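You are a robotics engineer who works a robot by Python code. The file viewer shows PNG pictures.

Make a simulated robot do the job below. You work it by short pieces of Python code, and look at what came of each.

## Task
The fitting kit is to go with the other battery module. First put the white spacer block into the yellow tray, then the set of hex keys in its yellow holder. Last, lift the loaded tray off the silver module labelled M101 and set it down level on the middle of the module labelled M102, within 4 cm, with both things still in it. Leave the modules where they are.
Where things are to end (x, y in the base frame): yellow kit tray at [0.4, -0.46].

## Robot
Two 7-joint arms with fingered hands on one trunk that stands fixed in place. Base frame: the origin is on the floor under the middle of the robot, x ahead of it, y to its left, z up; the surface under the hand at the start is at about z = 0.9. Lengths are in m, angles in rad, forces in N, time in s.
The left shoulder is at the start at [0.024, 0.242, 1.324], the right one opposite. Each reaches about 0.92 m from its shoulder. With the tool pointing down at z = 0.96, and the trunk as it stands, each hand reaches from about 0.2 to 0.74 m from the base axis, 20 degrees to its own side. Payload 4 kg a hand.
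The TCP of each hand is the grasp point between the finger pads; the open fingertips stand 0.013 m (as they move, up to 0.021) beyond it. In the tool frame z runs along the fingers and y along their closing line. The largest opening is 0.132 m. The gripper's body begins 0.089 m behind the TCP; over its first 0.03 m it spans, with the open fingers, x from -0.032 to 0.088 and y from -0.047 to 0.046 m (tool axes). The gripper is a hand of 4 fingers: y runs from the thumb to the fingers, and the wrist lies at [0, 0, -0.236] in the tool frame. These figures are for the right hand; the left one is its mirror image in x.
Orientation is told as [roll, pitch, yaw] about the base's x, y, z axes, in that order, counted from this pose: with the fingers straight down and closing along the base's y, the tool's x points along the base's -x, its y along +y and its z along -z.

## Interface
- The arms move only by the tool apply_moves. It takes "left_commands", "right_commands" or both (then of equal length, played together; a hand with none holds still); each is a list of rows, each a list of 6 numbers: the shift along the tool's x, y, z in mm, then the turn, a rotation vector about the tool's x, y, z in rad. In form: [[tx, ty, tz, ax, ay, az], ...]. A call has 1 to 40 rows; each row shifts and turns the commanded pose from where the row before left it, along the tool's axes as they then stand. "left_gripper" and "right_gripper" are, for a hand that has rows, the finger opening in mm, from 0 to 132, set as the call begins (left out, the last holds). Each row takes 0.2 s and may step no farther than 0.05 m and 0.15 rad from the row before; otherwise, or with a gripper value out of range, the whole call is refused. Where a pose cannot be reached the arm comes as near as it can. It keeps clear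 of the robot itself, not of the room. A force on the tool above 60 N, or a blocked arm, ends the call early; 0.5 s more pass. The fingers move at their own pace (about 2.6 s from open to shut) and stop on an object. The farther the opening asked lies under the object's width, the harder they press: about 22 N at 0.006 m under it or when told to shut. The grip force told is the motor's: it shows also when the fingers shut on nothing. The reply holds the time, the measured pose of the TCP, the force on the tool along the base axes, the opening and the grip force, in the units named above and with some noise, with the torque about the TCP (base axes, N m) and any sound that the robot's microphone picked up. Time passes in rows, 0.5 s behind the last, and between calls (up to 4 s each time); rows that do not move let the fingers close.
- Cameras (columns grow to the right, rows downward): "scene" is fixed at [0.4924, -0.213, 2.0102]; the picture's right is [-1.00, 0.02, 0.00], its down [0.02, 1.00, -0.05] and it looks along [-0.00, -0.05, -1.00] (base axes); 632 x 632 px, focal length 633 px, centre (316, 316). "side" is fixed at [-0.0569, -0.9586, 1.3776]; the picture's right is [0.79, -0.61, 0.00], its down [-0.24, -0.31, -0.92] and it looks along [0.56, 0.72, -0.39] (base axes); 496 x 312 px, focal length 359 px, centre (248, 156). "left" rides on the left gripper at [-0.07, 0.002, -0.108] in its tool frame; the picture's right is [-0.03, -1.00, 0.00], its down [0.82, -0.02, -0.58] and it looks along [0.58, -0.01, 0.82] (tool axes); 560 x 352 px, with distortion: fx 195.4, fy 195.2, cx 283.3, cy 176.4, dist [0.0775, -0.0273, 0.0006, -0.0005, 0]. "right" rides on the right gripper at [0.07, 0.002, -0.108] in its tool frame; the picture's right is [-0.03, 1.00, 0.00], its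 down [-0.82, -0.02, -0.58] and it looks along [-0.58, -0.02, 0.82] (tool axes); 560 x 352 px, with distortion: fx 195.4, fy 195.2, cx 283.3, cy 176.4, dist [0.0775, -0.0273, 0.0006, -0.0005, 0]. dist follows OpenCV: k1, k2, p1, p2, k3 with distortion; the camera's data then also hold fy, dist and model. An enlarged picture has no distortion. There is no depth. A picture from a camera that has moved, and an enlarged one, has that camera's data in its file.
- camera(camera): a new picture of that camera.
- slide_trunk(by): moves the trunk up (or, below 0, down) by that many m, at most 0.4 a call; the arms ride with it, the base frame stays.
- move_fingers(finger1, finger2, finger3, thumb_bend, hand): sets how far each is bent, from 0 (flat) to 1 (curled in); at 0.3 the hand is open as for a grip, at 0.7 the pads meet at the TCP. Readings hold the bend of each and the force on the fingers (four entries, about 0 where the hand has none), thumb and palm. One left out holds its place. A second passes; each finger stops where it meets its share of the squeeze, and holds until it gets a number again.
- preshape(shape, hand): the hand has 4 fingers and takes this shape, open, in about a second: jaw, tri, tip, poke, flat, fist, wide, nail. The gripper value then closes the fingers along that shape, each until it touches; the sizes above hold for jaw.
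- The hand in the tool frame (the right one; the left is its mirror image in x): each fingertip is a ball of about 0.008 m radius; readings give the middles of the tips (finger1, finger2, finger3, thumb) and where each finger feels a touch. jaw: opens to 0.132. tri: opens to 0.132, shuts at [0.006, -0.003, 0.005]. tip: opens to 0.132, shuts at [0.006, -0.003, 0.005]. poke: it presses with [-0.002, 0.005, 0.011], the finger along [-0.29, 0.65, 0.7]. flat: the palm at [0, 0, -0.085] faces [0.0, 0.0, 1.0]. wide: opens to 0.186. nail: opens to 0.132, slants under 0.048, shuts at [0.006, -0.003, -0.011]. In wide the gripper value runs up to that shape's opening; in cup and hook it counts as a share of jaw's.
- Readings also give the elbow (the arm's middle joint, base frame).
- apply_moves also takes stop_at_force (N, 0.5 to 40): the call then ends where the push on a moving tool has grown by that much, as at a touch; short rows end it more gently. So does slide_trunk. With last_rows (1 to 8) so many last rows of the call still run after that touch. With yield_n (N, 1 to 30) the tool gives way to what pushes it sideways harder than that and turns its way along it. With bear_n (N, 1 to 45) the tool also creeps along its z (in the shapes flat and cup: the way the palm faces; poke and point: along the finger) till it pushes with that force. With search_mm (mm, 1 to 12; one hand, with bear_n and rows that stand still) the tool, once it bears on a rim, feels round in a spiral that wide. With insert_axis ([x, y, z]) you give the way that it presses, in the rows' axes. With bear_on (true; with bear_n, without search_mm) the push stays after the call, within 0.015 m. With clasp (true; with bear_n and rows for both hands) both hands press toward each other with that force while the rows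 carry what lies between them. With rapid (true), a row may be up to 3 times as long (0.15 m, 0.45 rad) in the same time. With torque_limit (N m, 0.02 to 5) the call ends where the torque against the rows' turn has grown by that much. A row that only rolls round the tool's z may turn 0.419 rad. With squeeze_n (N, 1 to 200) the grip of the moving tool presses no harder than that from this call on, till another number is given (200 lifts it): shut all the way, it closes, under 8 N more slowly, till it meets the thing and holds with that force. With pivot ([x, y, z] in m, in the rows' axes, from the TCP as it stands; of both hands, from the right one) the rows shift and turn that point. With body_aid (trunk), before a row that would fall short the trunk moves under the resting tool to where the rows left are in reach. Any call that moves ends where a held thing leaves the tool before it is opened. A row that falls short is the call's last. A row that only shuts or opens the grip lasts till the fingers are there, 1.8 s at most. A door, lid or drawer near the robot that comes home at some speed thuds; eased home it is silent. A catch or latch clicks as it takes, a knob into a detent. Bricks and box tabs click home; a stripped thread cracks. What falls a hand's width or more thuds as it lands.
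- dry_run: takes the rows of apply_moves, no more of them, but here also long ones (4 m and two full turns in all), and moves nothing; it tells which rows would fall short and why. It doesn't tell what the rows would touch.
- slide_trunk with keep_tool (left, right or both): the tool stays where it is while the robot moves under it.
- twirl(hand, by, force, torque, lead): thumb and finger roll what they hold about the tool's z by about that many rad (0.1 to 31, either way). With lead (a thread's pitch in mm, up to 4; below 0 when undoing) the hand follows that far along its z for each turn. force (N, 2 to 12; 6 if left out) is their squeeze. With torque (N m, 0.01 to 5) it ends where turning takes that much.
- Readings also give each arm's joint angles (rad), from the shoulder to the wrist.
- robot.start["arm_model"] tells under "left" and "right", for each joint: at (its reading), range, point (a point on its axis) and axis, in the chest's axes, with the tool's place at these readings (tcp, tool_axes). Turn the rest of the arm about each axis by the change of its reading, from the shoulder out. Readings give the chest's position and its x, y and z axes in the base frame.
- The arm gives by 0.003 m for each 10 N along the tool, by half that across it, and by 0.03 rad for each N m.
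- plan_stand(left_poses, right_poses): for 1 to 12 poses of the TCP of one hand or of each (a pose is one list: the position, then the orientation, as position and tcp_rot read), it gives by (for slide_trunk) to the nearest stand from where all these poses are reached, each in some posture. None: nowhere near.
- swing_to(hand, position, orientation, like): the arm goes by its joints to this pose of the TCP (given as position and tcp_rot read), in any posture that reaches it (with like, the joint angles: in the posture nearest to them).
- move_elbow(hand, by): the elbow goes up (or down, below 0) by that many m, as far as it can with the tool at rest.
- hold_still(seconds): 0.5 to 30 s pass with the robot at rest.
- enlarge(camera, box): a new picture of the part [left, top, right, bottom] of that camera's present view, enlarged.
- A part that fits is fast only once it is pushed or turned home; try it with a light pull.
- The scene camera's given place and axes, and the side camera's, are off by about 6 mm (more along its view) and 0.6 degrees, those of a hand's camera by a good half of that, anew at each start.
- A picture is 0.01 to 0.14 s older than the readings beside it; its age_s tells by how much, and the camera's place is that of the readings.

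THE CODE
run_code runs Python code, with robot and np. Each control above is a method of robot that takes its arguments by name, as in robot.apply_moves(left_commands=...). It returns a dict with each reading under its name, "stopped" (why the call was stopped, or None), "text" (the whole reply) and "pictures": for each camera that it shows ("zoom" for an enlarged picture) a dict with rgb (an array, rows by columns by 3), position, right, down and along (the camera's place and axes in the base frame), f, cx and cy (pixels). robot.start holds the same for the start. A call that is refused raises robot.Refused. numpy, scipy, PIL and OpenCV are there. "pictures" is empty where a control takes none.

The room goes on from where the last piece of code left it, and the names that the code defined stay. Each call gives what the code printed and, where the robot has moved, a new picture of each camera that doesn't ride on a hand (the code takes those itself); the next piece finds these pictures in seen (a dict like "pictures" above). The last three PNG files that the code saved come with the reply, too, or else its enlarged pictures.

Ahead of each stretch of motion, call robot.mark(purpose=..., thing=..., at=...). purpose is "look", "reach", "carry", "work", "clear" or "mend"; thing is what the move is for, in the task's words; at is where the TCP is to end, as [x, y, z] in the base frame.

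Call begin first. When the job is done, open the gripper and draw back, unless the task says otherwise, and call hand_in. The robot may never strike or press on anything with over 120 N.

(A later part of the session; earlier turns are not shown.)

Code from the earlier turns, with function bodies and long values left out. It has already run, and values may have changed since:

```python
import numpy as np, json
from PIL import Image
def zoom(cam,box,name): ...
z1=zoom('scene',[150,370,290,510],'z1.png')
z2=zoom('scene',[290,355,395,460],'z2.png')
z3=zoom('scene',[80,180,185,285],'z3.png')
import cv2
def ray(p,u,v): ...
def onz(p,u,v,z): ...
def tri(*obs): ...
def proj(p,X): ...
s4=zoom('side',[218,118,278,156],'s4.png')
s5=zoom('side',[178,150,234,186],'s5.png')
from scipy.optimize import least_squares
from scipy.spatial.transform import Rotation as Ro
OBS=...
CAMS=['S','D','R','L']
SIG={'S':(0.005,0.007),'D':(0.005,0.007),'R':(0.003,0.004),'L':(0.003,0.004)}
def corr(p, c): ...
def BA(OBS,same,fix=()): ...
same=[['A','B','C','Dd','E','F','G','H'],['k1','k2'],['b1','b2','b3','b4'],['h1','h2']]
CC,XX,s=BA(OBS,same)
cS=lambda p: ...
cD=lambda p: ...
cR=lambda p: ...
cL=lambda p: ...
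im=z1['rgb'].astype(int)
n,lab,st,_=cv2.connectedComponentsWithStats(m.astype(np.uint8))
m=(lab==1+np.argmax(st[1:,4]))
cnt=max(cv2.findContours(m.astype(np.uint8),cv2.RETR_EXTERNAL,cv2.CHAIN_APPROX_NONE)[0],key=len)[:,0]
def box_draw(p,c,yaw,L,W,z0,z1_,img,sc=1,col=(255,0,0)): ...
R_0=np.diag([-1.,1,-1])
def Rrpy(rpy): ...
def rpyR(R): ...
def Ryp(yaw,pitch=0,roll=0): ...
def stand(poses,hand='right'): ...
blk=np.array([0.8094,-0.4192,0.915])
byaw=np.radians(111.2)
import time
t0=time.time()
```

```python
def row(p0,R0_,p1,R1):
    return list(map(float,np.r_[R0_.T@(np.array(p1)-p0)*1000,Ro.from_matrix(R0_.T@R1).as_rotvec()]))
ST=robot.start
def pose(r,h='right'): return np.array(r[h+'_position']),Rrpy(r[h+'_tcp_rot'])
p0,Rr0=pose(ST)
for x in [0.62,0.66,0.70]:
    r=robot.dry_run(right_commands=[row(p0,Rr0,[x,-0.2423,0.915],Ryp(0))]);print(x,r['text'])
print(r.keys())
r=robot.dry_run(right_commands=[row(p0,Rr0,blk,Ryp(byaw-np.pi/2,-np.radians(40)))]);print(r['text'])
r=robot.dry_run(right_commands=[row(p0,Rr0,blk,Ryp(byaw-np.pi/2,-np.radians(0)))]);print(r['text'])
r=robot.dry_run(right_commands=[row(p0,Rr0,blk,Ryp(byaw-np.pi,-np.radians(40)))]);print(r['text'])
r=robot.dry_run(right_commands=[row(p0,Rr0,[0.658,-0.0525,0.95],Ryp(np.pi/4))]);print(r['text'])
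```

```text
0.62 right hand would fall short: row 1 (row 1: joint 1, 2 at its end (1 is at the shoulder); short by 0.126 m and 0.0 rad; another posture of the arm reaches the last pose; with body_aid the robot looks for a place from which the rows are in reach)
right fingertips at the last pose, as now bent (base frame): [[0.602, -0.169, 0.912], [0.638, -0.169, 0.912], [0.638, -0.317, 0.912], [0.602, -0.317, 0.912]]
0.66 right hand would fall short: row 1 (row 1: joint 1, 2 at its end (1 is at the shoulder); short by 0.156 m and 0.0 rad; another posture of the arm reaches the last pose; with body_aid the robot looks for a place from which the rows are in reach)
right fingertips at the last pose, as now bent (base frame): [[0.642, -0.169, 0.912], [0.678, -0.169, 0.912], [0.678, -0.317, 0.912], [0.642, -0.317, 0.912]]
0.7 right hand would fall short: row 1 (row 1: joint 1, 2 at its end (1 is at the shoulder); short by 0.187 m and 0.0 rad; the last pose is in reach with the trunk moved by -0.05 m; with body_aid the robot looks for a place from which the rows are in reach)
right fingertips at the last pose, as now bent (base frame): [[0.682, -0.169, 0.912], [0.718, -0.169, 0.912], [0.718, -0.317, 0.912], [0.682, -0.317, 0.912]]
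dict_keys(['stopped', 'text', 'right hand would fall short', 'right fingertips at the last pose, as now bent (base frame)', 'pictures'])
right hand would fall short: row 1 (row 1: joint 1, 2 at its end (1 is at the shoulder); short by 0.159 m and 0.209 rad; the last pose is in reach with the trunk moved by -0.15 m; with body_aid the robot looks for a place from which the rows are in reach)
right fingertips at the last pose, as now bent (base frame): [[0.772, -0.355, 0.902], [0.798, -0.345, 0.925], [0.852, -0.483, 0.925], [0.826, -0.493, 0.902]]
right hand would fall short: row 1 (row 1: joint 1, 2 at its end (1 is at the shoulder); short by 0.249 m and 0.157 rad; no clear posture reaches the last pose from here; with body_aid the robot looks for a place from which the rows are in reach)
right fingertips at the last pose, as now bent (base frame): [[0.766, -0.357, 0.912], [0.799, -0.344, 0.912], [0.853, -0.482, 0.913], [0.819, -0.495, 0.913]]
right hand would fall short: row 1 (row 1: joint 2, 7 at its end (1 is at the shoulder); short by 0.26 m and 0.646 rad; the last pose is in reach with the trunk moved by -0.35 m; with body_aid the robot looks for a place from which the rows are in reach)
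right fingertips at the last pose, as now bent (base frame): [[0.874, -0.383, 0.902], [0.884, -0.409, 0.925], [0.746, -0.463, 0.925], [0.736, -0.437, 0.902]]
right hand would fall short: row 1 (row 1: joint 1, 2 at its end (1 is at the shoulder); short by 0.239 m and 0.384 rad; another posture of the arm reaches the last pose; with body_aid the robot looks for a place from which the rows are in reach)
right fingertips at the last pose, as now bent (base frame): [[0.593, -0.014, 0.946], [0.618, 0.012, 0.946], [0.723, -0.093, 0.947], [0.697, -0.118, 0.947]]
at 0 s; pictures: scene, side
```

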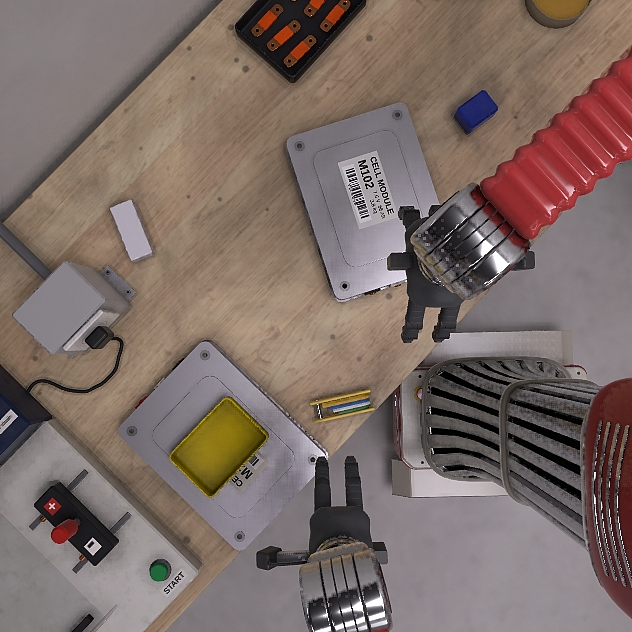

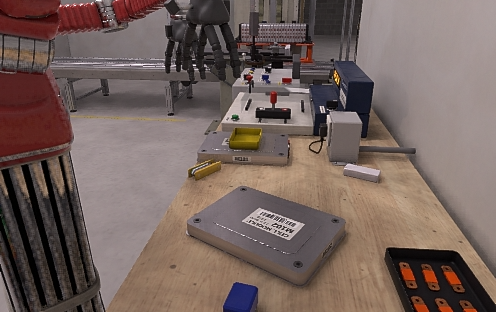

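```python
import re
def dr(p,R):
    r=robot.dry_run(right_commands=[row(p0,Rr0,p,R)]);t=r['text'].split('\n')[0]
    m=re.search(r'trunk moved by (-?[\d.]+)',t)
    if m:return m.group(1)
    if 'another posture' in t:return 'post'
    if 'no clear' in t:return 'no'+('L' if 'lean' in t else '')
    return t
t0=time.time()
print('vertical', [(round(x,3),dr([x,-0.2423,0.915],Ryp(0))) for x in np.arange(0.68,0.85,0.02)],time.time()-t0)
print('end', [(t,dr(blk,Ryp(byaw-np.pi/2,-np.radians(t)))) for t in range(10,41,5)],time.time()-t0)
print('width', [(t,dr(blk,Ryp(byaw-np.pi,-np.radians(t)))) for t in range(15,51,5)],time.time()-t0)
```

```text
vertical [(np.float64(0.68), 'post'), (np.float64(0.7), '-0.05'), (np.float64(0.72), '-0.15'), (np.float64(0.74), '-0.25'), (np.float64(0.76), 'no'), (np.float64(0.78), 'no'), (np.float64(0.8), 'no'), (np.float64(0.82), 'no'), (np.float64(0.84), 'no')] 2.7119386196136475
end [(10, 'no'), (15, 'no'), (20, 'no'), (25, '-0.35'), (30, '-0.25'), (35, '-0.15'), (40, '-0.15')] 4.68925929069519
width [(15, 'no'), (20, 'no'), (25, 'no'), (30, 'no'), (35, '-0.4'), (40, '-0.35'), (45, '-0.3'), (50, '-0.25')] 7.097931623458862
at 0 s; pictures: scene, side
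```

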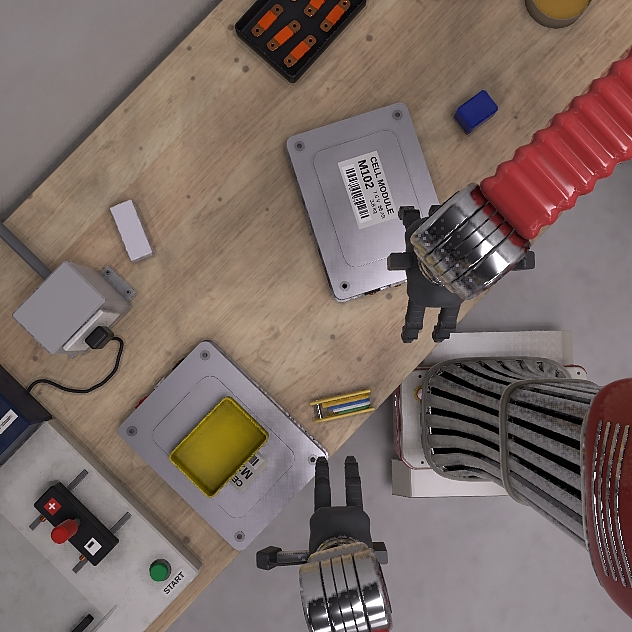

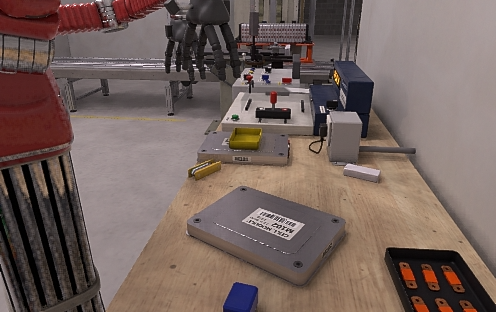

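```python
def rectify(p,c,yaw,z,half=(0.085,0.06),sc=6000,grid=True):
    a=np.array([np.cos(yaw),np.sin(yaw),0]);b=np.array([-a[1],a[0],0])
    W,H=int(2*half[0]*sc),int(2*half[1]*sc)
    uu,vv=np.meshgrid((np.arange(W)-W/2)/sc,-(np.arange(H)-H/2)/sc)
    X=np.array([c[0],c[1],z])+uu[...,None]*a+vv[...,None]*b
    d=X-p['position'];zz=d@p['along'];x=d@p['right']/zz;y=d@p['down']/zz
    if 'dist' in p:
        k1,k2,p1,p2,k3=p['dist'];r2=x*x+y*y;g=1+k1*r2+k2*r2*r2
        x,y=x*g+2*p1*x*y+p2*(r2+2*x*x),y*g+p1*(r2+2*y*y)+2*p2*x*y
    img=cv2.remap(p['rgb'],(p['cx']+p['f']*x).astype(np.float32),(p['cy']+p.get('fy',p['f'])*y).astype(np.float32),cv2.INTER_CUBIC)
    img=np.clip(img.astype(float)*1.3,0,255).astype(np.uint8)
    if grid:
        for k in range(-20,21):
            u=int(W/2+k*0.01*sc);v=int(H/2-k*0.01*sc)
            cv2.line(img,(u,H//2-5),(u,H//2+5),(255,0,0),1);cv2.line(img,(W//2-5,v),(W//2+5,v),(255,0,0),1)
    return img
tray=np.array([0.658,-0.0525]);tyaw=np.radians(45)
z6=robot.enlarge(camera='scene',box=[165,392,273,500])['pictures']['zoom']
Image.fromarray(rectify(cS(z6),tray,tyaw,0.9615)).save('a.png')
Image.fromarray(rectify(cS(z3),blk,byaw,0.9235,half=(0.07,0.04))).save('b.png')
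hexc=np.array([0.4543,-0.1109]);hyaw=np.radians(10.6)
Image.fromarray(rectify(cS(z2),hexc,hyaw,0.927,half=(0.07,0.04))).save('c.png')
```

```text
at 0 s; pictures: a.png, b.png, c.png
```

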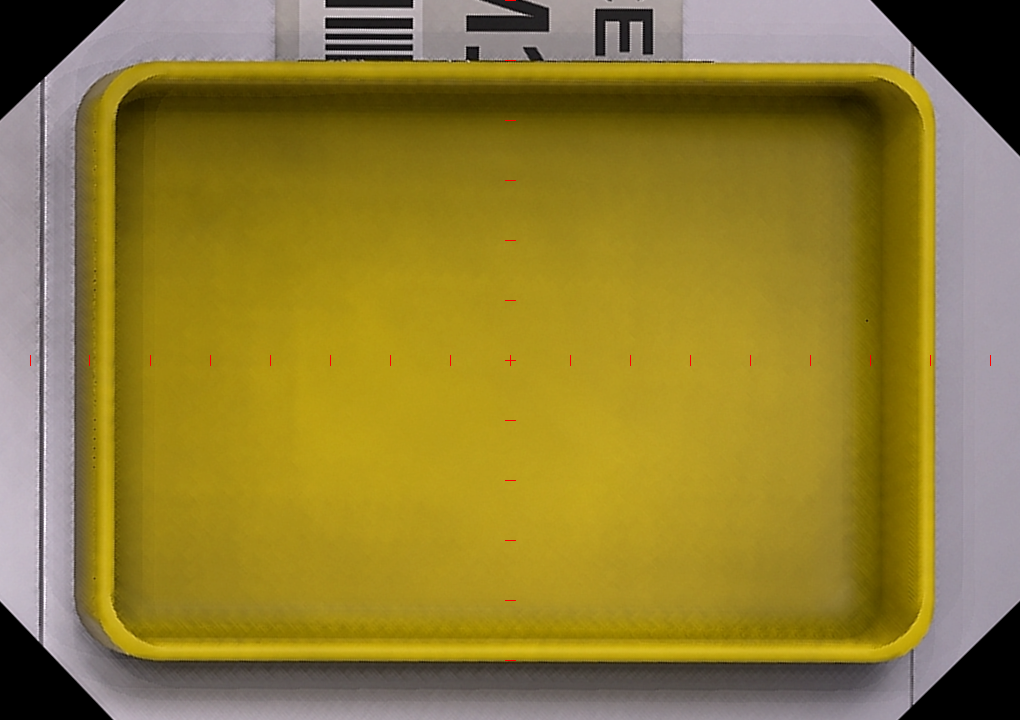

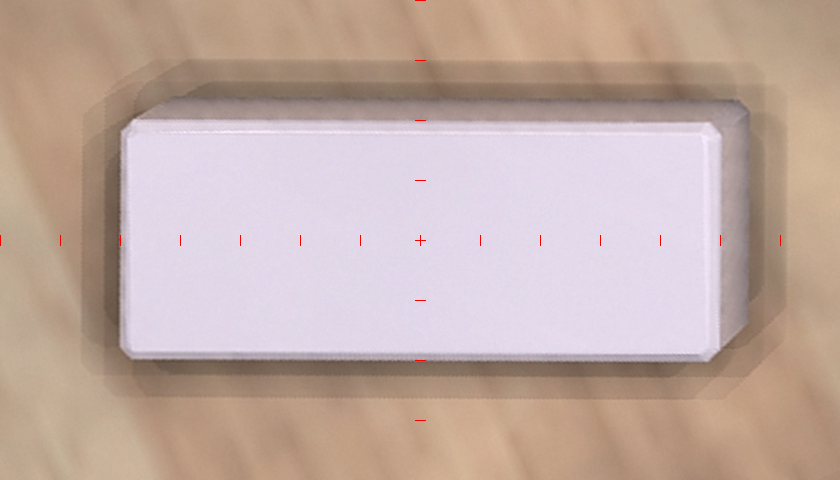

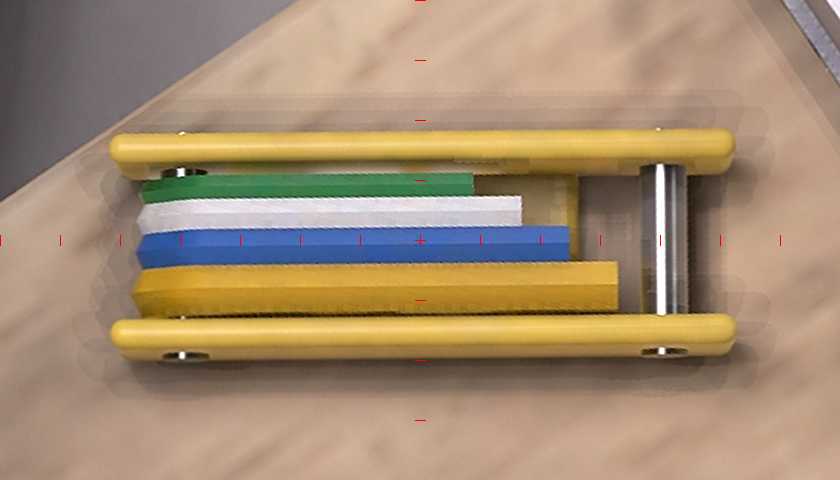

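```python
tray=np.array([0.6587,-0.0520]);hexc=np.array([0.4547,-0.1105]);byaw=np.radians(111.0);hyaw=np.radians(10.8)
AM=ST['arm_model']
def fk(q,h='right',chest=None):
    m=AM[h];R=np.eye(3);t=np.zeros(3);pts=[]
    for i in range(7):
        a=np.array(m['axis'][i]);a=a/np.linalg.norm(a);p=np.array(m['point'][i]);pts.append(R@p+t)
        Ri=Ro.from_rotvec(a*(q[i]-m['at'][i])).as_matrix()
        t=t+R@(p-Ri@p);R=R@Ri
    P=R@np.array(m['tcp'])+t;Rt=R@np.array(m['tool_axes']).T
    cp,cRm=chest
    return cp+cRm@P,cRm@Rt,[cp+cRm@x for x in pts]
def chest_of(r): return np.array(r['chest position']),np.array(r['chest axes']).T
C0=chest_of(ST)
print(fk(ST['right_joint angles'],chest=C0)[:2])
def chest_by(b): return C0[0]+np.array([-0.13*b,0,b]),Ro.from_euler('y',0.0153-0.2*b).as_matrix()
LIM=np.array(AM['right']['range'])
def ik(p,R,chest,q0,h='right',elb=None,w=0.002):
    def f(q):
        P,Rt,pts=fk(q,h,chest)
        r=[(P-p)*10,Ro.from_matrix(R.T@Rt).as_rotvec()*2,(q-q0)*w]
        if elb is not None:r.append([(pts[3][2]-elb)*0.3])
        return np.concatenate(r)
    s=least_squares(f,np.clip(q0,LIM[:,0]+.011,LIM[:,1]-.011),bounds=(LIM[:,0]+.01,LIM[:,1]-.01))
    P,Rt,pts=fk(s.x,h,chest)
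    return s.x,np.linalg.norm(P-p),Ro.from_matrix(R.T@Rt).magnitude(),pts[3]
def Rblk(leanyaw,tilt,flip):
    R=Ryp(leanyaw,-tilt)
    return R@Ro.from_euler('z',np.pi).as_matrix() if flip else R
qn=np.array([1.6,0.4,1.3,0.7,1.5,-1.5,0])
rng=np.random.default_rng(0)
def allik(p,R,chest,n=14,elb=None):
    out=[]
    for k in range(n):
        q0=rng.uniform(LIM[:,0],LIM[:,1]);q,e,a,el=ik(p,R,chest,q0,elb=elb,w=0.0005)
        if e<0.002 and a<0.01 and not any(np.abs(q-o[0]).max()<0.4 for o in out):out.append((q,el))
    return out
ch=chest_by(-0.22);tilt=np.radians(42)
for flip in (0,1):
    R=Rblk(byaw-np.pi/2,tilt,flip);px=-0.018 if flip else 0.018
    p=np.array([0.8094,-0.4192,0.92])-R@np.array([px,0,0.011])
    print('flip',flip,p,dr(p,R))
    for q,el in allik(p,R,ch,elb=1.16):print(q.round(2),el)
```

```text
(array([ 0.3648, -0.2963,  1.2523]), array([[-1.    ,  0.0013,  0.001 ],
       [ 0.0013,  1.    ,  0.0029],
       [-0.001 ,  0.0029, -1.    ]]))
flip 0 [ 0.815  -0.417   0.9402] -0.1
[ 1.89  0.64 -2.27  0.73 -0.62  0.74  0.96] [ 0.3448 -0.4349  1.1601]
[ 1.83  0.06  2.1   0.73 -1.4  -1.09 -2.86] [ 0.3992 -0.2903  1.1601]
[ 1.88  0.64 -2.26  0.73  2.52 -0.74 -2.18] [ 0.3447 -0.4351  1.1599]
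flip 1 [ 0.815  -0.417   0.9402] -0.1
[ 1.88  0.64 -2.26  0.73  2.52 -0.74  0.96] [ 0.3446 -0.4353  1.1598]
[ 1.88  0.64 -2.26  0.73 -0.63  0.74 -2.18] [ 0.3446 -0.4353  1.1598]
at 0 s; pictures: scene, side
```

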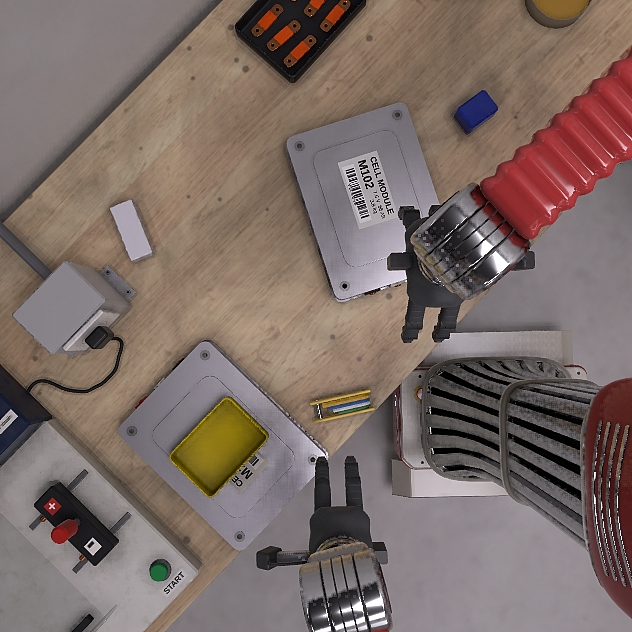

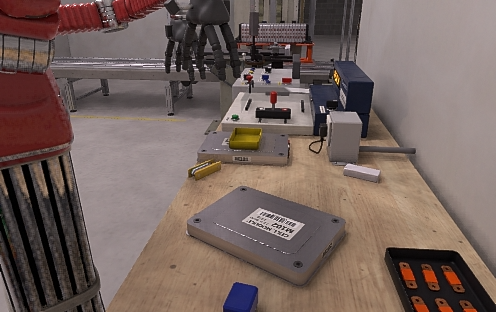

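```python
from scipy.spatial.transform import Slerp
def seq(flip,tilt):
    F=Ro.from_euler('z',np.pi*flip).as_matrix()
    Rb=Rblk(byaw-np.pi/2,tilt,flip);px=-0.018 if flip else 0.018
    pb=np.array([0.8094,-0.4192,0.92])-Rb@np.array([px,0,0.011])
    Rp=Rblk(-np.pi/4,tilt,flip);pp=np.array([0.6587+0.018,-0.052-0.018,0.965])-Rp@np.array([px,0,0.011])
    return [('pre',pb+[-0.04,-0.01,0.08],Rb),('blk',pb,Rb),('up',pb+[-0.04,0,0.09],Rb),('above',pp+[0,0,0.06],Rp),('place',pp,Rp),('up',pp+[0,0,0.07],Rp),
     ('hexup',np.r_[hexc,1.03],Ryp(hyaw)@F),('hex',np.r_[hexc,0.933],Ryp(hyaw)@F),('hexup',np.r_[hexc,1.03],Ryp(hyaw)@F),('ab',np.array([0.64,-0.034,1.03]),Ryp(tyaw)@F),('hp',np.array([0.64,-0.034,0.98]),Ryp(tyaw)@F),
     ('tray',np.r_[tray,0.955],Ryp(tyaw)@F),('tup',np.r_[tray,1.01],Ryp(tyaw)@F),('m102',np.array([0.397,-0.459,0.955]),Ryp(0.29)@F)]
for flip,q in ((0,np.array([1.89,0.64,-2.27,0.73,-0.62,0.74,0.96])),(1,np.array([1.88,0.64,-2.26,0.73,-0.63,0.74,-2.18]))):
    print('flip',flip)
    for n,p,R in seq(flip,np.radians(40)):
        q,e,a,el=ik(p,R,ch,q,elb=1.17);print(n,q.round(2),round(e,4),round(a,3),el)
Rb=Rblk(byaw-np.pi/2,np.radians(40),0)
pS=np.array([0.72,-0.44,1.27])
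q1,e,a,el=ik(pS,Rb,C0,np.array([1.89,0.64,-2.0,0.73,-0.62,0.74,0.96]),elb=1.36);print(q1,e,a,el)
qs=np.array(ST['right_joint angles'])
for s_ in np.linspace(0,1,11):
    P,R,pts=fk(qs+(q1-qs)*s_,chest=C0);print(P,R[:,2],pts[3])
```

```text
flip 0
pre [ 1.92  0.82 -1.83  0.92 -1.17  0.98  1.23] 0.0 0.0 [ 0.3074 -0.4796  1.1705]
blk [ 1.92  0.57 -2.45  0.67 -0.42  0.76  0.89] 0.0 0.0 [ 0.3539 -0.4173  1.1686]
up [ 1.91  0.81 -1.78  0.94 -1.22  1.01  1.27] 0.0 0.0 [ 0.3086 -0.4783  1.1707]
above [ 2.26 -0.23 -2.56  0.87 -0.96  1.38  2.99] 0.0183 0.17 [ 0.3415 -0.1444  1.2845]
place [ 2.14 -0.24 -2.56  0.81 -0.99  1.37  2.99] 0.0251 0.223 [ 0.3605 -0.1401  1.2466]
up [ 2.28 -0.23 -2.56  0.87 -0.95  1.38  2.99] 0.0171 0.16 [ 0.3383 -0.1447  1.2896]
hexup [ 1.82  0.57 -1.33  1.87 -1.31  1.84  2.74] 0.0 0.0 [ 0.3583 -0.4088  1.1704]
hex [ 1.85  0.62 -1.65  1.97 -1.38  1.55  2.72] 0.0 0.0 [ 0.3512 -0.4216  1.1699]
hexup [ 1.82  0.57 -1.33  1.87 -1.31  1.85  2.74] 0.0 0.0 [ 0.3584 -0.4088  1.1701]
ab [ 1.8   0.07 -1.32  0.85 -1.61  1.87  1.59] 0.0 0.0 [ 0.4007 -0.2363  1.1702]
hp [ 1.82  0.12 -1.57  0.94 -1.44  1.7   1.62] 0.0 0.0 [ 0.4006 -0.2531  1.1698]
tray [ 1.83  0.12 -1.7   0.88 -1.35  1.62  1.54] 0.0 0.0 [ 0.4006 -0.253   1.1699]
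tup [ 1.81  0.08 -1.43  0.79 -1.55  1.8   1.51] 0.0 0.0 [ 0.4007 -0.2393  1.1702]
m102 [ 2.8   1.45 -2.56  2.01 -1.39  1.68  1.79] 0.0 0.0 [ 0.0999 -0.591   1.15  ]
flip 1
pre [ 1.92  0.82 -1.83  0.92 -1.17  0.98 -1.91] 0.0 0.0 [ 0.3073 -0.4797  1.1705]
blk [ 1.92  0.57 -2.45  0.67 -0.42  0.76 -2.25] 0.0 0.0 [ 0.3538 -0.4176  1.1686]
up [ 1.91  0.81 -1.78  0.94 -1.22  1.01 -1.87] 0.0 0.0 [ 0.3084 -0.4785  1.1707]
above [ 1.81  0.08 -1.49  1.16 -2.14  1.89  0.14] 0.0 0.0 [ 0.4007 -0.2399  1.1703]
place [ 1.83  0.1  -1.7   1.22 -2.02  1.75  0.27] 0.0 0.0 [ 0.4008 -0.2456  1.1699]
up [ 1.81  0.07 -1.45  1.15 -2.17  1.92  0.11] 0.0 0.0 [ 0.4007 -0.2376  1.1701]
hexup [ 1.82  0.57 -1.33  1.87 -1.31  1.85 -0.4 ] 0.0 0.0 [ 0.3585 -0.4087  1.1699]
hex [ 1.85  0.62 -1.65  1.97 -1.38  1.55 -0.42] 0.0 0.0 [ 0.3512 -0.4216  1.1699]
hexup [ 1.82  0.57 -1.33  1.87 -1.31  1.85 -0.4 ] 0.0 0.0 [ 0.3584 -0.4087  1.1701]
ab [ 1.8   0.07 -1.32  0.85 -1.61  1.87 -1.56] 0.0 0.0 [ 0.4007 -0.2365  1.1702]
hp [ 1.82  0.12 -1.57  0.94 -1.44  1.7  -1.52] 0.0 0.0 [ 0.4006 -0.2532  1.1698]
tray [ 1.83  0.12 -1.7   0.88 -1.35  1.62 -1.6 ] 0.0 0.0 [ 0.4006 -0.2531  1.1699]
tup [ 1.81  0.08 -1.43  0.79 -1.55  1.8  -1.63] 0.0 0.0 [ 0.4007 -0.2395  1.1702]
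m102 [ 2.8   1.45 -2.56  2.01 -1.39  1.68 -1.35] 0.0 0.0 [ 0.0998 -0.591   1.1499]
[ 1.7104  0.9051 -1.3785  1.0303 -1.4855  1.1816  1.3159] 2.9042862382691477e-07 2.237031047236576e-06 [ 0.2631 -0.5016  1.3607]
[ 0.3648 -0.2963  1.2523] [ 0.001   0.0029 -1.    ] [ 0.108  -0.4842  1.5701]
[ 0.3996 -0.3661  1.2861] [ 0.1748  0.0911 -0.9804] [ 0.0601 -0.5221  1.5399]
[ 0.4201 -0.4361  1.3027] [ 0.3227  0.1602 -0.9329] [ 0.0268 -0.553   1.4962]
[ 0.4358 -0.496   1.2987] [ 0.4361  0.217  -0.8734] [ 0.0117 -0.576   1.445 ]
[ 0.4561 -0.538   1.2779] [ 0.5137  0.2674 -0.8153] [ 0.0163 -0.5905  1.3932]
[ 0.4867 -0.5578  1.2487] [ 0.5586  0.3133 -0.7681] [ 0.0394 -0.5961  1.3476]
[ 0.5283 -0.5553  1.2215] [ 0.5769  0.3513 -0.7374] [ 0.0776 -0.5929  1.3145]
[ 0.5775 -0.5347  1.2051] [ 0.5774  0.3732 -0.7263] [ 0.1255 -0.5812  1.2981]
[ 0.6291 -0.5032  1.2056] [ 0.5719  0.3674 -0.7335] [ 0.1768 -0.5615  1.3007]
[ 0.6779 -0.4691  1.2264] [ 0.575   0.3223 -0.7521] [ 0.2247 -0.5346  1.3224]
[ 0.72 -0.44  1.27] [ 0.6001  0.2304 -0.7661] [ 0.2631 -0.5016  1.3607]
at 0 s; pictures: none, as the robot has not moved
```

```python
from scipy.interpolate import CubicSpline, PchipInterpolator
from scipy.spatial.transform import RotationSpline
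def mkrows(way,step=0.04,ang=0.13,n=None,ease=True):
    # way: list of (p,R); smooth path through them
    P=np.array([w[0] for w in way],float);Rs=Ro.from_matrix(np.array([w[1] for w in way]))
    d=np.maximum(np.linalg.norm(np.diff(P,axis=0),axis=1)/step,(Rs[:-1].inv()*Rs[1:]).magnitude()/ang)
    s=np.r_[0,np.cumsum(np.maximum(d,1e-3))]
    fp=PchipInterpolator(s,P) if len(way)>2 else (lambda t:P[0]+np.outer(t/s[-1],P[1]-P[0]))
    fr=Slerp(s,Rs)
    N=n or max(1,int(np.ceil(s[-1]))+(1 if ease and s[-1]>2 else 0))
    while True:
        w=np.ones(N)
        if ease and N>=4:w[0]=0.6;w[-1]=0.45
        t=np.clip(np.r_[0,np.cumsum(w)]/w.sum()*s[-1],0,s[-1])
        PP=fp(t);RR=fr(t).as_matrix()
        rows=[row(PP[i],RR[i],PP[i+1],RR[i+1]) for i in range(N)]
        a=np.array(rows)
        if np.linalg.norm(a[:,:3],axis=1).max()<49.5 and np.linalg.norm(a[:,3:],axis=1).max()<0.149:return rows
        N+=1
CUR=dict(ST)
def upd(r,h='right'):
    global CUR
    CUR.update({k:v for k,v in r.items() if k!='pictures'})
    print('stopped:',r['stopped'],'t',r.get('t'))
    for k in ['position','tcp_rot','ft_force','torque','gripper_width','gripper_force','finger forces','fingertips','joint angles','elbow']:
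        print('  ',k,r.get(h+'_'+k))
    known=set(ST.keys())
    for k in r:
        if k not in known:print('  *',k,r[k])
    return r
def chk(rows,h='right'):
    t=robot.dry_run(**{h+'_commands':rows})['text'];print('dry:',t);return 'short' not in t.split('\n')[0] or 'no row' in t
pl,Rl=pose(ST,'left')
lrows=mkrows([(pl,Rl),(np.array([0.40,0.29,1.20]),Ryp(0))])
print(len(lrows));chk(lrows,'left')
```

```text
9
dry: every row is in reach
left fingertips at the last pose, as now bent (base frame): [[0.417, 0.364, 1.196], [0.381, 0.364, 1.196], [0.381, 0.216, 1.196], [0.417, 0.216, 1.196]]
at 0 s; pictures: scene, side
```

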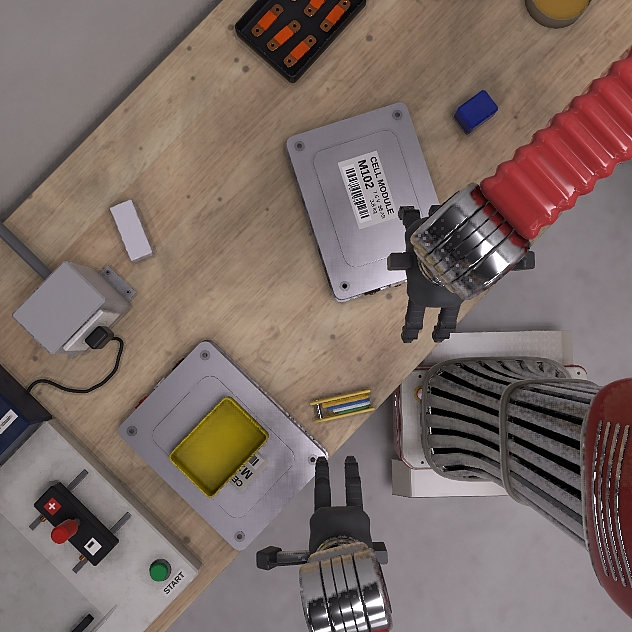

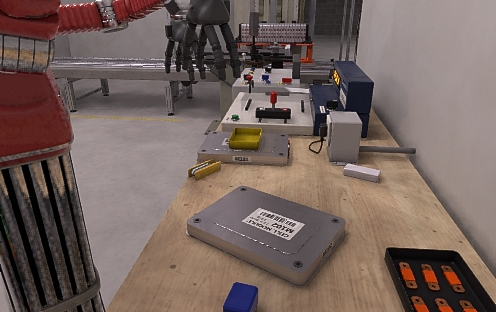

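```python
robot.mark(purpose='clear',thing='left hand out of the way of the yellow tray',at=[0.40,0.29,1.20])
r=upd(robot.apply_moves(left_commands=lrows),'left')
tilt=np.radians(40)
Rb=Rblk(byaw-np.pi/2,tilt,1)
PIN=np.array([-0.018,0,0.011])
pb=np.array([0.8094,-0.4192,0.918])-Rb@PIN
pS=pb-0.10*Rb[:,2]+[0,0,0.2]
q1,e,a,el=ik(pS,Rb,C0,np.array([1.7,0.8,-1.5,0.8,-1.4,1.1,-1.8]),elb=1.37);print(pS,q1,e,a,el)
robot.mark(purpose='reach',thing='white spacer block',at=pb.tolist())
try:
    r=upd(robot.swing_to(hand='right',position=pS.tolist(),orientation=rpyR(Rb).tolist(),like=q1.tolist()))
except robot.Refused as e: print('refused',e)
```

```text
stopped: None t 2.9
   position [0.3997, 0.2889, 1.2015]
   tcp_rot [0.001, 0.001, 0.0]
   ft_force [0.6, -0.4, -0.4]
   torque [0.01, -0.01, 0.01]
   gripper_width 0.1317
   gripper_force 0.0
   finger forces [0.0, 0.0, 0.0, 0.1, 0.0, 0.0]
   fingertips [[-0.0178, 0.0738, 0.0048], [0.0175, 0.074, 0.0055], [0.018, -0.0738, 0.0052], [-0.0181, -0.0736, 0.0048]]
   joint angles [1.681, 1.091, -1.33, 2.087, -1.365, 1.831, -0.541]
   elbow [0.2109, 0.5429, 1.346]
  * left joints allow a turn about the tool's z of [2.443, -3.491]
[ 0.7557 -0.4398  1.2146] [ 1.773   0.8023 -1.7298  0.8446 -1.2047  0.9838 -1.9701] 1.1743551951819123e-07 8.185634197968558e-07 [ 0.2874 -0.4753  1.3698]
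stopped: None t 10.1
   position [0.7561, -0.4405, 1.2147]
   tcp_rot [-0.002, 0.698, -2.777]
   ft_force [0.1, 1.1, 0.0]
   torque [0.0, 0.01, 0.01]
   gripper_width 0.132
   gripper_force 0.0
   finger forces [0.0, 0.1, 0.0, 0.0, 0.1, 0.0]
   fingertips [[0.0181, 0.0745, 0.0046], [-0.0184, 0.0741, 0.0051], [-0.0174, -0.074, 0.0049], [0.018, -0.0751, 0.0048]]
   joint angles [1.773, 0.806, -1.709, 0.85, -1.223, 0.997, -1.96]
   elbow [0.2859, -0.4767, 1.3672]
at 10 s; pictures: scene, side
```

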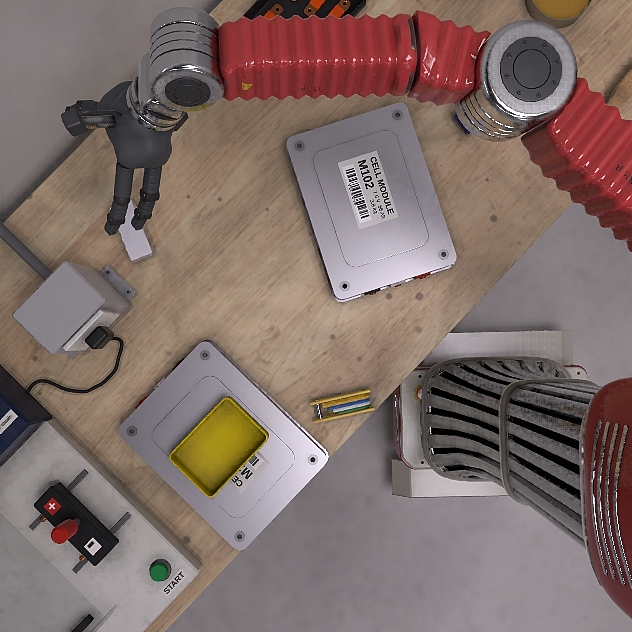

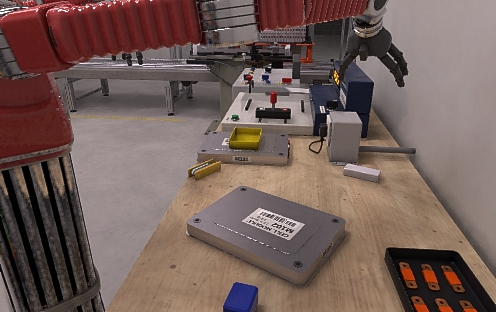

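```python
def cam(name,c='right',sc=2):
    p=robot.camera(camera=c)['pictures'][c]
    Image.fromarray(p['rgb']).resize((p['rgb'].shape[1]*sc,p['rgb'].shape[0]*sc),Image.LANCZOS).save(name);return p
R1=cam('a.png')
def zoom_at(c,p,X,half,name):
    u,v=proj(p,X);H,W=p['rgb'].shape[:2];hx=half*W/H
    b=[int(max(0,u-hx)),int(max(0,v-half)),int(min(W,u+hx)),int(min(H,v+half))]
    q=robot.enlarge(camera=c,box=b)['pictures']['zoom']
    if name:Image.fromarray(q['rgb']).save(name)
    return q
R1z=zoom_at('right',R1,[0.81,-0.39,0.92],50,'b.png')
r=upd(robot.slide_trunk(by=-0.2));print(r['chest position'],r['chest axes'],r['left_position'])
R2=cam('c.png')
```

```text
stopped: None t 13.2
   position [0.7556, -0.438, 1.0166]
   tcp_rot [-0.002, 0.698, -2.775]
   ft_force [-0.7, 0.4, 0.7]
   torque [0.03, 0.01, 0.02]
   gripper_width 0.132
   gripper_force 0.1
   finger forces [0.0, 0.0, 0.0, 0.1, 0.0, 0.0]
   fingertips [[0.0181, 0.0745, 0.0046], [-0.0184, 0.0741, 0.0051], [-0.0174, -0.074, 0.0049], [0.018, -0.0751, 0.0048]]
   joint angles [1.669, 0.894, -1.272, 1.028, -1.552, 1.136, -1.841]
   elbow [0.2921, -0.4996, 1.1269]
[0.0303, 0.0003, 1.121] [[0.9938, -0.0001, -0.1113], [0.0001, 1.0, -0.0001], [0.1113, 0.0001, 0.9938]] [0.4003, 0.2897, 1.0028]
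at 13 s; pictures: scene, side, a.png, b.png, c.png
```

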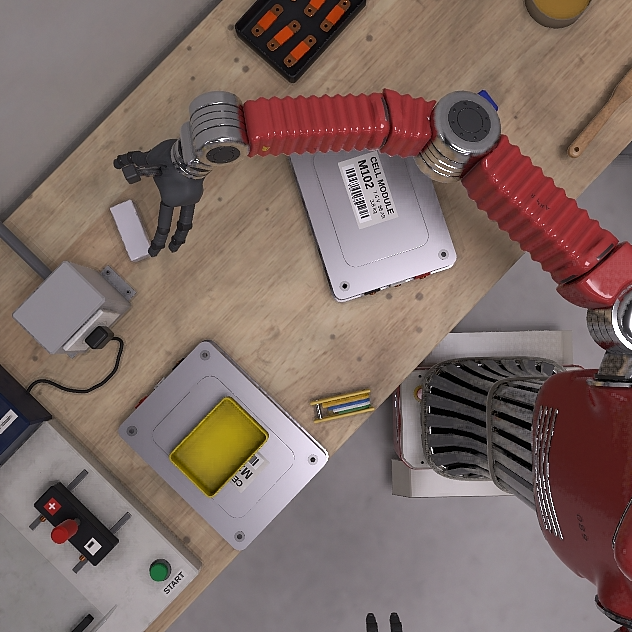

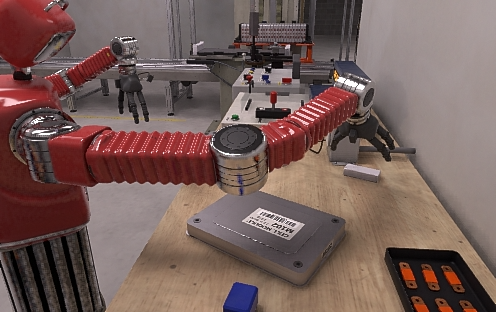

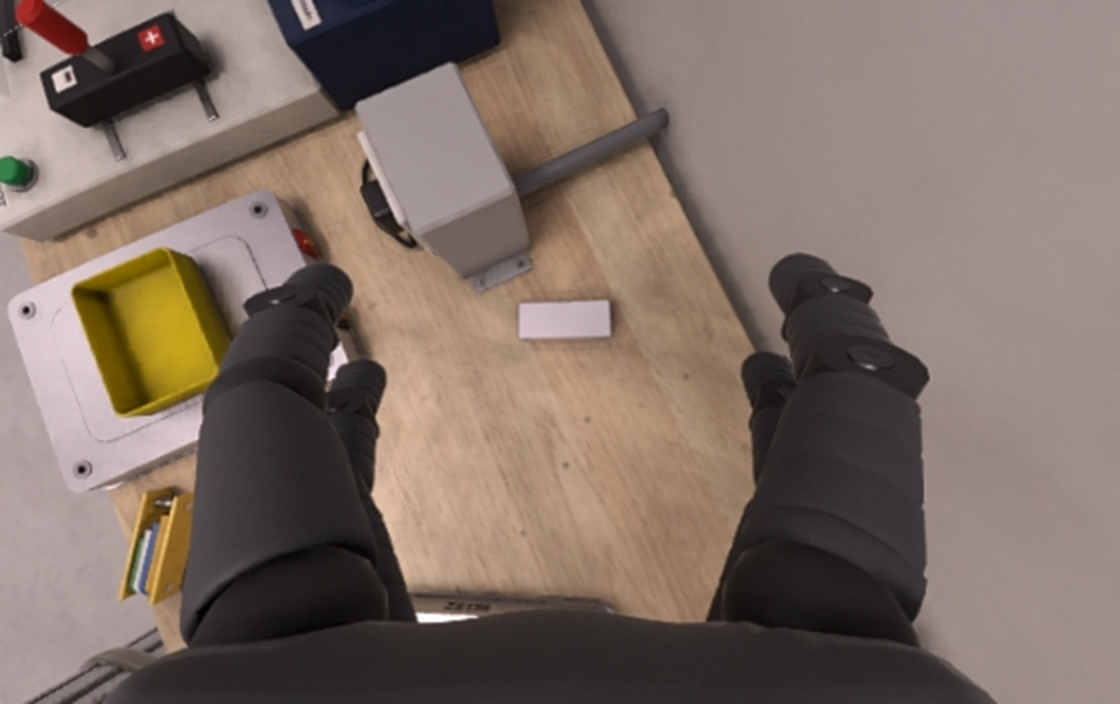

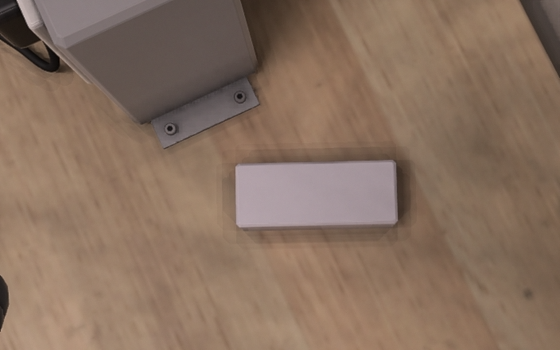

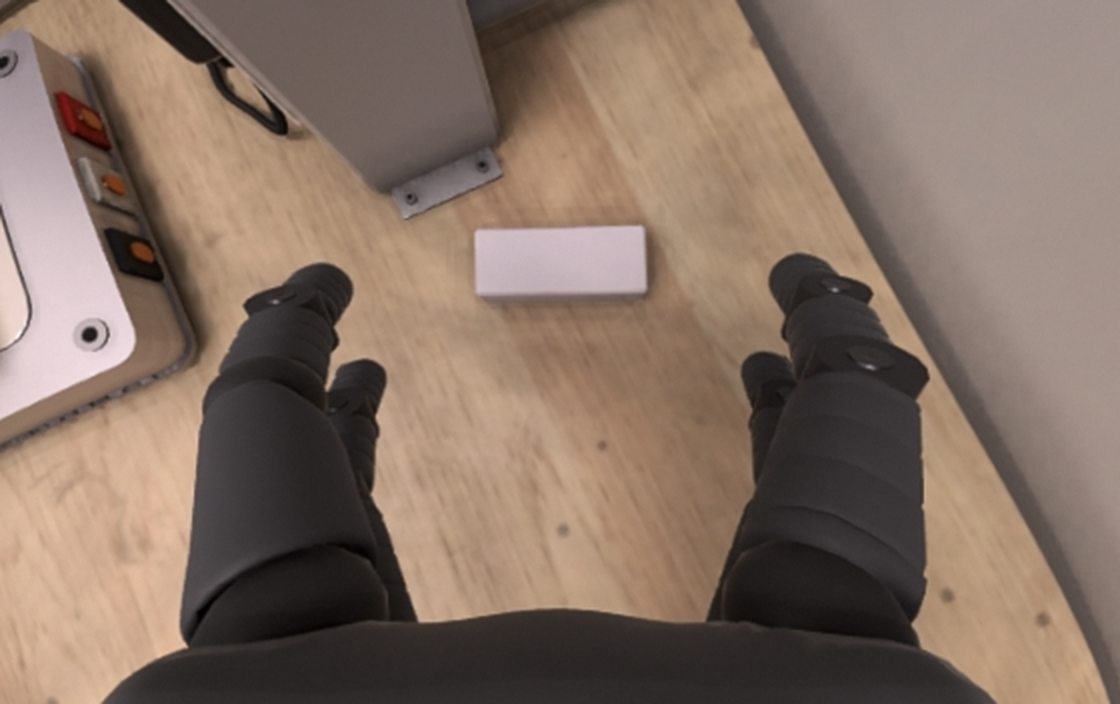

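```python
R2z=zoom_at('right',R2,[0.815,-0.40,0.915],50,'a.png')
Image.fromarray(rectify(cR(R2z),blk,byaw,0.9232,half=(0.07,0.04))).save('b.png')
Image.fromarray(rectify(cR(R1z),blk,byaw,0.9232,half=(0.07,0.04))).save('c.png')
for n in ['sc1','sc2','b1','b2','b3','b4']:print(n,proj(cR(R1z),XX[n]),proj(cR(R2z),XX[n]))
for n in ['E','F','G','H']:print(n,2*proj(cR(R1),XX[n]),2*proj(cR(R2),XX[n]))
p,R=pose(CUR)
for t in CUR['right_fingertips']:print(2*proj(cR(R2),p+R@np.array(t)),2*proj(R2,p+R@np.array(t)))
```

```text
sc1 [245.5522  95.0703] [187.3677  37.0412]
sc2 [175.6229 128.2634] [60.7481 96.8156]
b1 [400.1628 159.8289] [473.0999 141.9576]
b2 [402.5605 220.7036] [478.5705 255.8543]
b3 [242.6651 225.3606] [175.114 265.142]
b4 [242.0448 163.9742] [174.9393 150.6224]
E [328.3905 360.0167] [ 95.3305 335.0434]
F [261.607  209.0846] [ 7.4369 61.1147]
G [ 86.2481 469.0369] [ -4.2024 471.1892]
H [ 30.8923 310.3021] [111.6739 304.0208]
[805.8176 272.6676] [808.8397 269.4923]
[770.0149 367.3879] [772.423  365.0938]
[358.6236 375.3887] [359.699  373.1256]
[315.4919 285.5495] [316.3525 282.7935]
at 13 s; pictures: a.png, b.png, c.png
```

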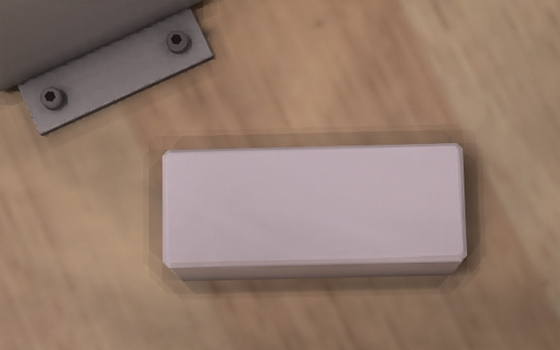

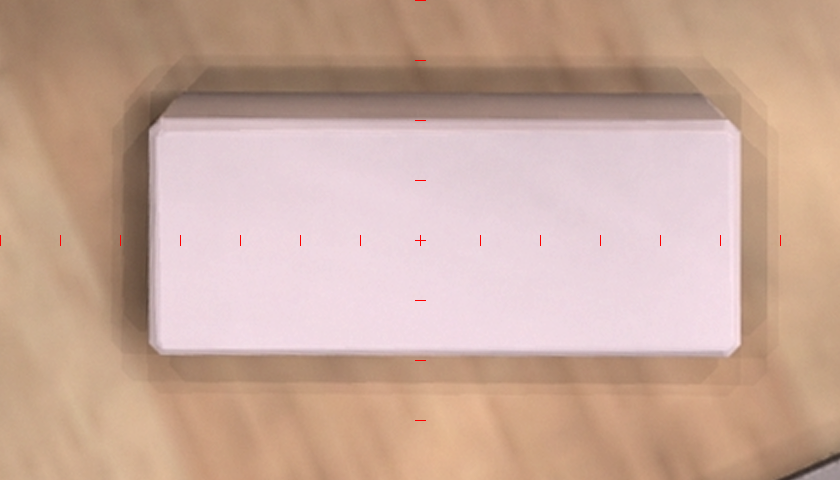

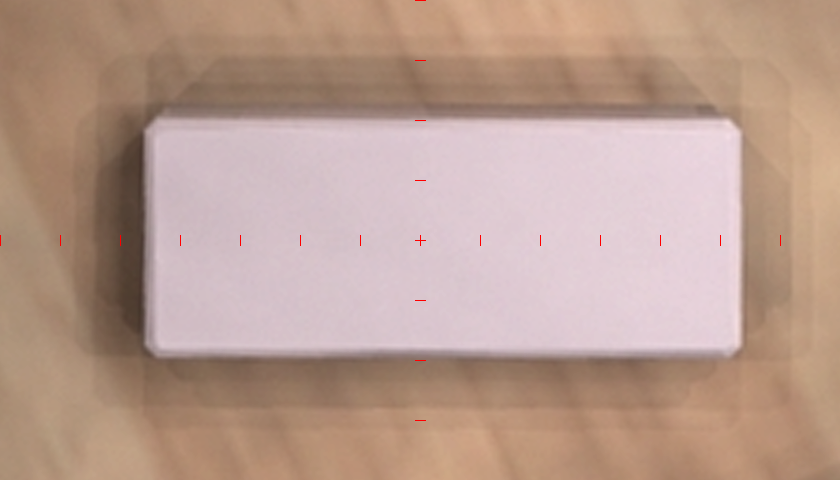

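```python
OBS['sc1']+=[('R',R1z,240,96.5),('R',R2z,177,40)]
OBS['sc2']+=[('R',R1z,170.5,129),('R',R2z,51,97)]
OBS['b1']+=[('R',R1z,395.5,161),('R',R2z,460.5,145)]
OBS['b2']+=[('R',R1z,397,222),('R',R2z,465,259)]
OBS['b3']+=[('R',R1z,237.5,227),('R',R2z,165,266)]
OBS['b4']+=[('R',R1z,236.5,165),('R',R2z,165,151.5)]
OBS['E']+=[('R',R2,45.5,167)]
OBS['F']+=[('R',R1,129.5,104.5)]
OBS['G']+=[('R',R1,41,234.5)]
OBS['H']+=[('R',R1,13.5,155)]
CC,XX,s=BA(OBS,same)
print(s.cost,np.abs(s.fun).max())
for c in CC:print(c,CC[c])
for n in XX:print(n,XX[n])
def ball_outline(p,C,rad=0.008):
    d=C-p['position'];D=np.linalg.norm(d);d/=D;a=np.cross(d,[0.3,0.2,1]);a/=np.linalg.norm(a);b=np.cross(d,a)
    c=C-d*rad*rad/D;rr=rad*np.sqrt(1-rad*rad/D/D)
    return np.array([proj(p,c+rr*(np.cos(t)*a+np.sin(t)*b)) for t in np.linspace(0,2*np.pi,60)])
fa=robot.enlarge(camera='right',box=[110,120,250,208])['pictures']['zoom']
fb=robot.enlarge(camera='right',box=[320,115,460,203])['pictures']['zoom']
def tipsimg(ps,r=None):
    r=r or CUR;p,R=pose(r);out=[]
    for q in ps:
        img=np.clip(q['rgb']*1.6,0,255).astype(np.uint8).copy()
        for t in r['right_fingertips']:
            cv2.polylines(img,[np.round(ball_outline(cR(q),p+R@np.array(t))*16).astype(np.int32)],True,(255,0,0),1,cv2.LINE_AA,4)
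        out.append(img)
    return np.hstack(out)
Image.fromarray(tipsimg([fa,fb])).save('a.png')
```

```text
16.90057744676385 1.8196417910110088
S [-0.0002  0.001   0.0092 -0.0064 -0.003   0.0021]
D [ 0.0035 -0.0003 -0.0046  0.0013  0.0071  0.0049]
R [ 0.0027 -0.0005 -0.0006  0.0036  0.0012 -0.0003]
L [-0.0023  0.0005 -0.0023 -0.0005 -0.0009  0.0007]
A [ 0.5158 -0.553   0.9338]
B [ 0.347  -0.6029  0.9338]
C [ 0.445  -0.3109  0.9337]
Dd [ 0.276  -0.3611  0.9337]
E [ 0.6836 -0.2008  0.9336]
F [ 0.8082 -0.0765  0.9337]
G [ 0.5054 -0.0222  0.934 ]
H [0.6302 0.1021 0.9339]
h1 [ 0.4178 -0.1339  0.9137]
h2 [ 0.4973 -0.1186  0.9136]
k1 [ 0.4216 -0.1871  0.8989]
k2 [ 0.4669 -0.2267  0.899 ]
sc1 [ 0.8554 -0.3478  0.9045]
sc2 [ 0.8203 -0.3121  0.9038]
b1 [ 0.8443 -0.4565  0.9218]
b2 [ 0.8088 -0.4702  0.9218]
b3 [ 0.7735 -0.3788  0.9218]
b4 [ 0.8095 -0.365   0.9218]
at 13 s; pictures: a.png
```

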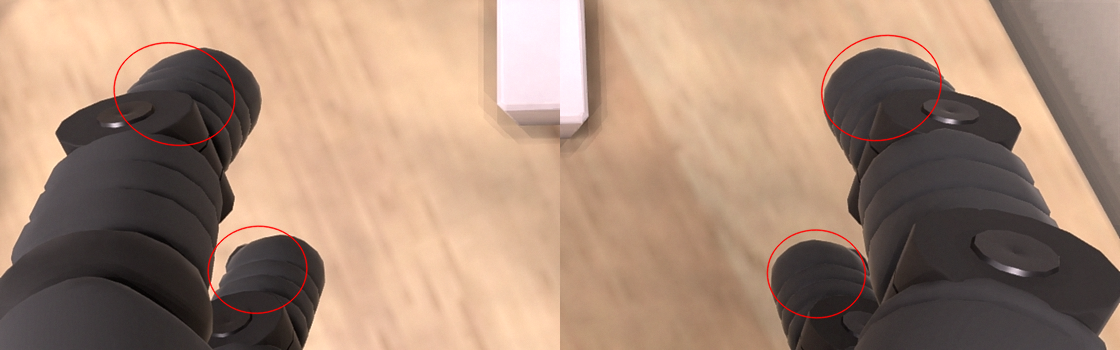

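```python
pF,RF=pose(CUR);TF=[pF+RF@np.array(t) for t in CUR['right_fingertips']]
def extra(C):
    a=corr(fa,C['R']);b=corr(fb,C['R'])
    o=[ball_outline(b,TF[0]),ball_outline(b,TF[1]),ball_outline(a,TF[2]),ball_outline(a,TF[3])]
    e1=(o[3][:,0].max()-260)+(o[0][:,0].min()-262)
    e2=(o[2][:,0].max()-325)+(o[1][:,0].min()-211)
    tops=np.array([o[0][:,1].min()-48,o[1][:,1].min()-240,o[2][:,1].min()-235,o[3][:,1].min()-49])
    return [e1/6,e2/6,tops.mean()/8]
def BA(OBS,same,fix=()):
    names=list(OBS)
    X0=np.array([tri(*[(o[1],o[2],o[3]) for o in OBS[n]])[0] for n in names])
    def res(v):
        C={c:v[6*i:6*i+6] for i,c in enumerate(CAMS)};X=dict(zip(names,v[24:].reshape(-1,3)))
        r=list(extra(C));cache={}
        for c in CAMS:
            sp=np.array([1,1,1.6])*SIG[c][0]
            r+=list(C[c][:3]/sp)+list(C[c][3:]/SIG[c][1])
        for n in names:
            for c,p,u,w in OBS[n]:
                if id(p) not in cache:cache[id(p)]=corr(p,C[c])
                sg=(1.3 if p['f']>700 else 0.7)
                if c in 'RL':sg=np.hypot(sg,p['f']*0.002)
                r+=list((proj(cache[id(p)],X[n])-[u,w])/sg)
        for g in same:
            zs=np.array([X[n][2] for n in g]);r+=list((zs-zs.mean())/0.0005)
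        for n,z,s in fix: r.append((X[n][2]-z)/s)
        return np.array(r)
    s=least_squares(res,np.r_[np.zeros(24),X0.ravel()],loss='soft_l1')
    return {c:s.x[6*i:6*i+6] for i,c in enumerate(CAMS)},dict(zip(names,s.x[24:].reshape(-1,3))),s
CC,XX,s=BA(OBS,same)
print(s.cost,np.abs(s.fun).max(),extra(CC))
for c in CC:print(c,CC[c])
for n in XX:print(n,XX[n])
bc=np.mean([XX[n] for n in ['b1','b2','b3','b4']],0);print(bc)
bh=np.mean([onz(cR(R2z),u,v,bc[2]) for u,v in [(460.5,145),(465,259),(165,266),(165,151.5)]],0);print(bh)
print('bottom edge',[onz(cR(R2z),320,278,z) for z in (0.897,0.899,0.901)],'top edge',onz(cR(R2z),320,264.5,bc[2]-0.001))
pb=np.array([bh[0],bh[1],bc[2]-0.005])-Rb@PIN
p,R=pose(CUR)
rows=mkrows([(p,R),(pb,Rb)],step=0.025);print(pb,len(rows));chk(rows)
```

```text
13.501067670257532 1.3146795444750157 [np.float64(-0.8337647309861893), np.float64(-0.8825998250492262), np.float64(-1.2509471213279264)]
S [-0.0002  0.0019  0.0105 -0.0051 -0.0026 -0.    ]
D [ 0.0044 -0.0004 -0.0027  0.0022  0.0058  0.002 ]
R [ 0.0005 -0.0004 -0.0021  0.0025  0.0045 -0.002 ]
L [-0.0012  0.0014 -0.0022 -0.0007  0.0001  0.0003]
A [ 0.5159 -0.5527  0.9354]
B [ 0.3475 -0.6029  0.9355]
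C [ 0.4448 -0.3114  0.9353]
Dd [ 0.2759 -0.3625  0.9354]
E [ 0.6825 -0.2009  0.9353]
F [ 0.8064 -0.0768  0.9354]
G [ 0.5046 -0.0233  0.9355]
H [0.6286 0.1007 0.9354]
h1 [ 0.4171 -0.1349  0.9151]
h2 [ 0.4965 -0.1193  0.9151]
k1 [ 0.4212 -0.188   0.9004]
k2 [ 0.4664 -0.2277  0.9004]
sc1 [ 0.8538 -0.3473  0.9073]
sc2 [ 0.8188 -0.3116  0.9061]
b1 [ 0.8431 -0.4554  0.9243]
b2 [ 0.8078 -0.4693  0.9242]
b3 [ 0.7723 -0.3781  0.9242]
b4 [ 0.8081 -0.3644  0.9243]
[ 0.8078 -0.4168  0.9242]
[ 0.8078 -0.4165  0.9242]
bottom edge [array([ 0.7911, -0.4242,  0.897 ]), array([ 0.7907, -0.4244,  0.899 ]), array([ 0.7903, -0.4246,  0.901 ])] top edge [ 0.7901 -0.4251  0.9232]
[ 0.814  -0.4141  0.9392] 5
dry: every row is in reach
right fingertips at the last pose, as now bent (base frame): [[0.857, -0.479, 0.945], [0.831, -0.489, 0.922], [0.778, -0.351, 0.922], [0.804, -0.341, 0.945]]
at 13 s; pictures: scene, side
```

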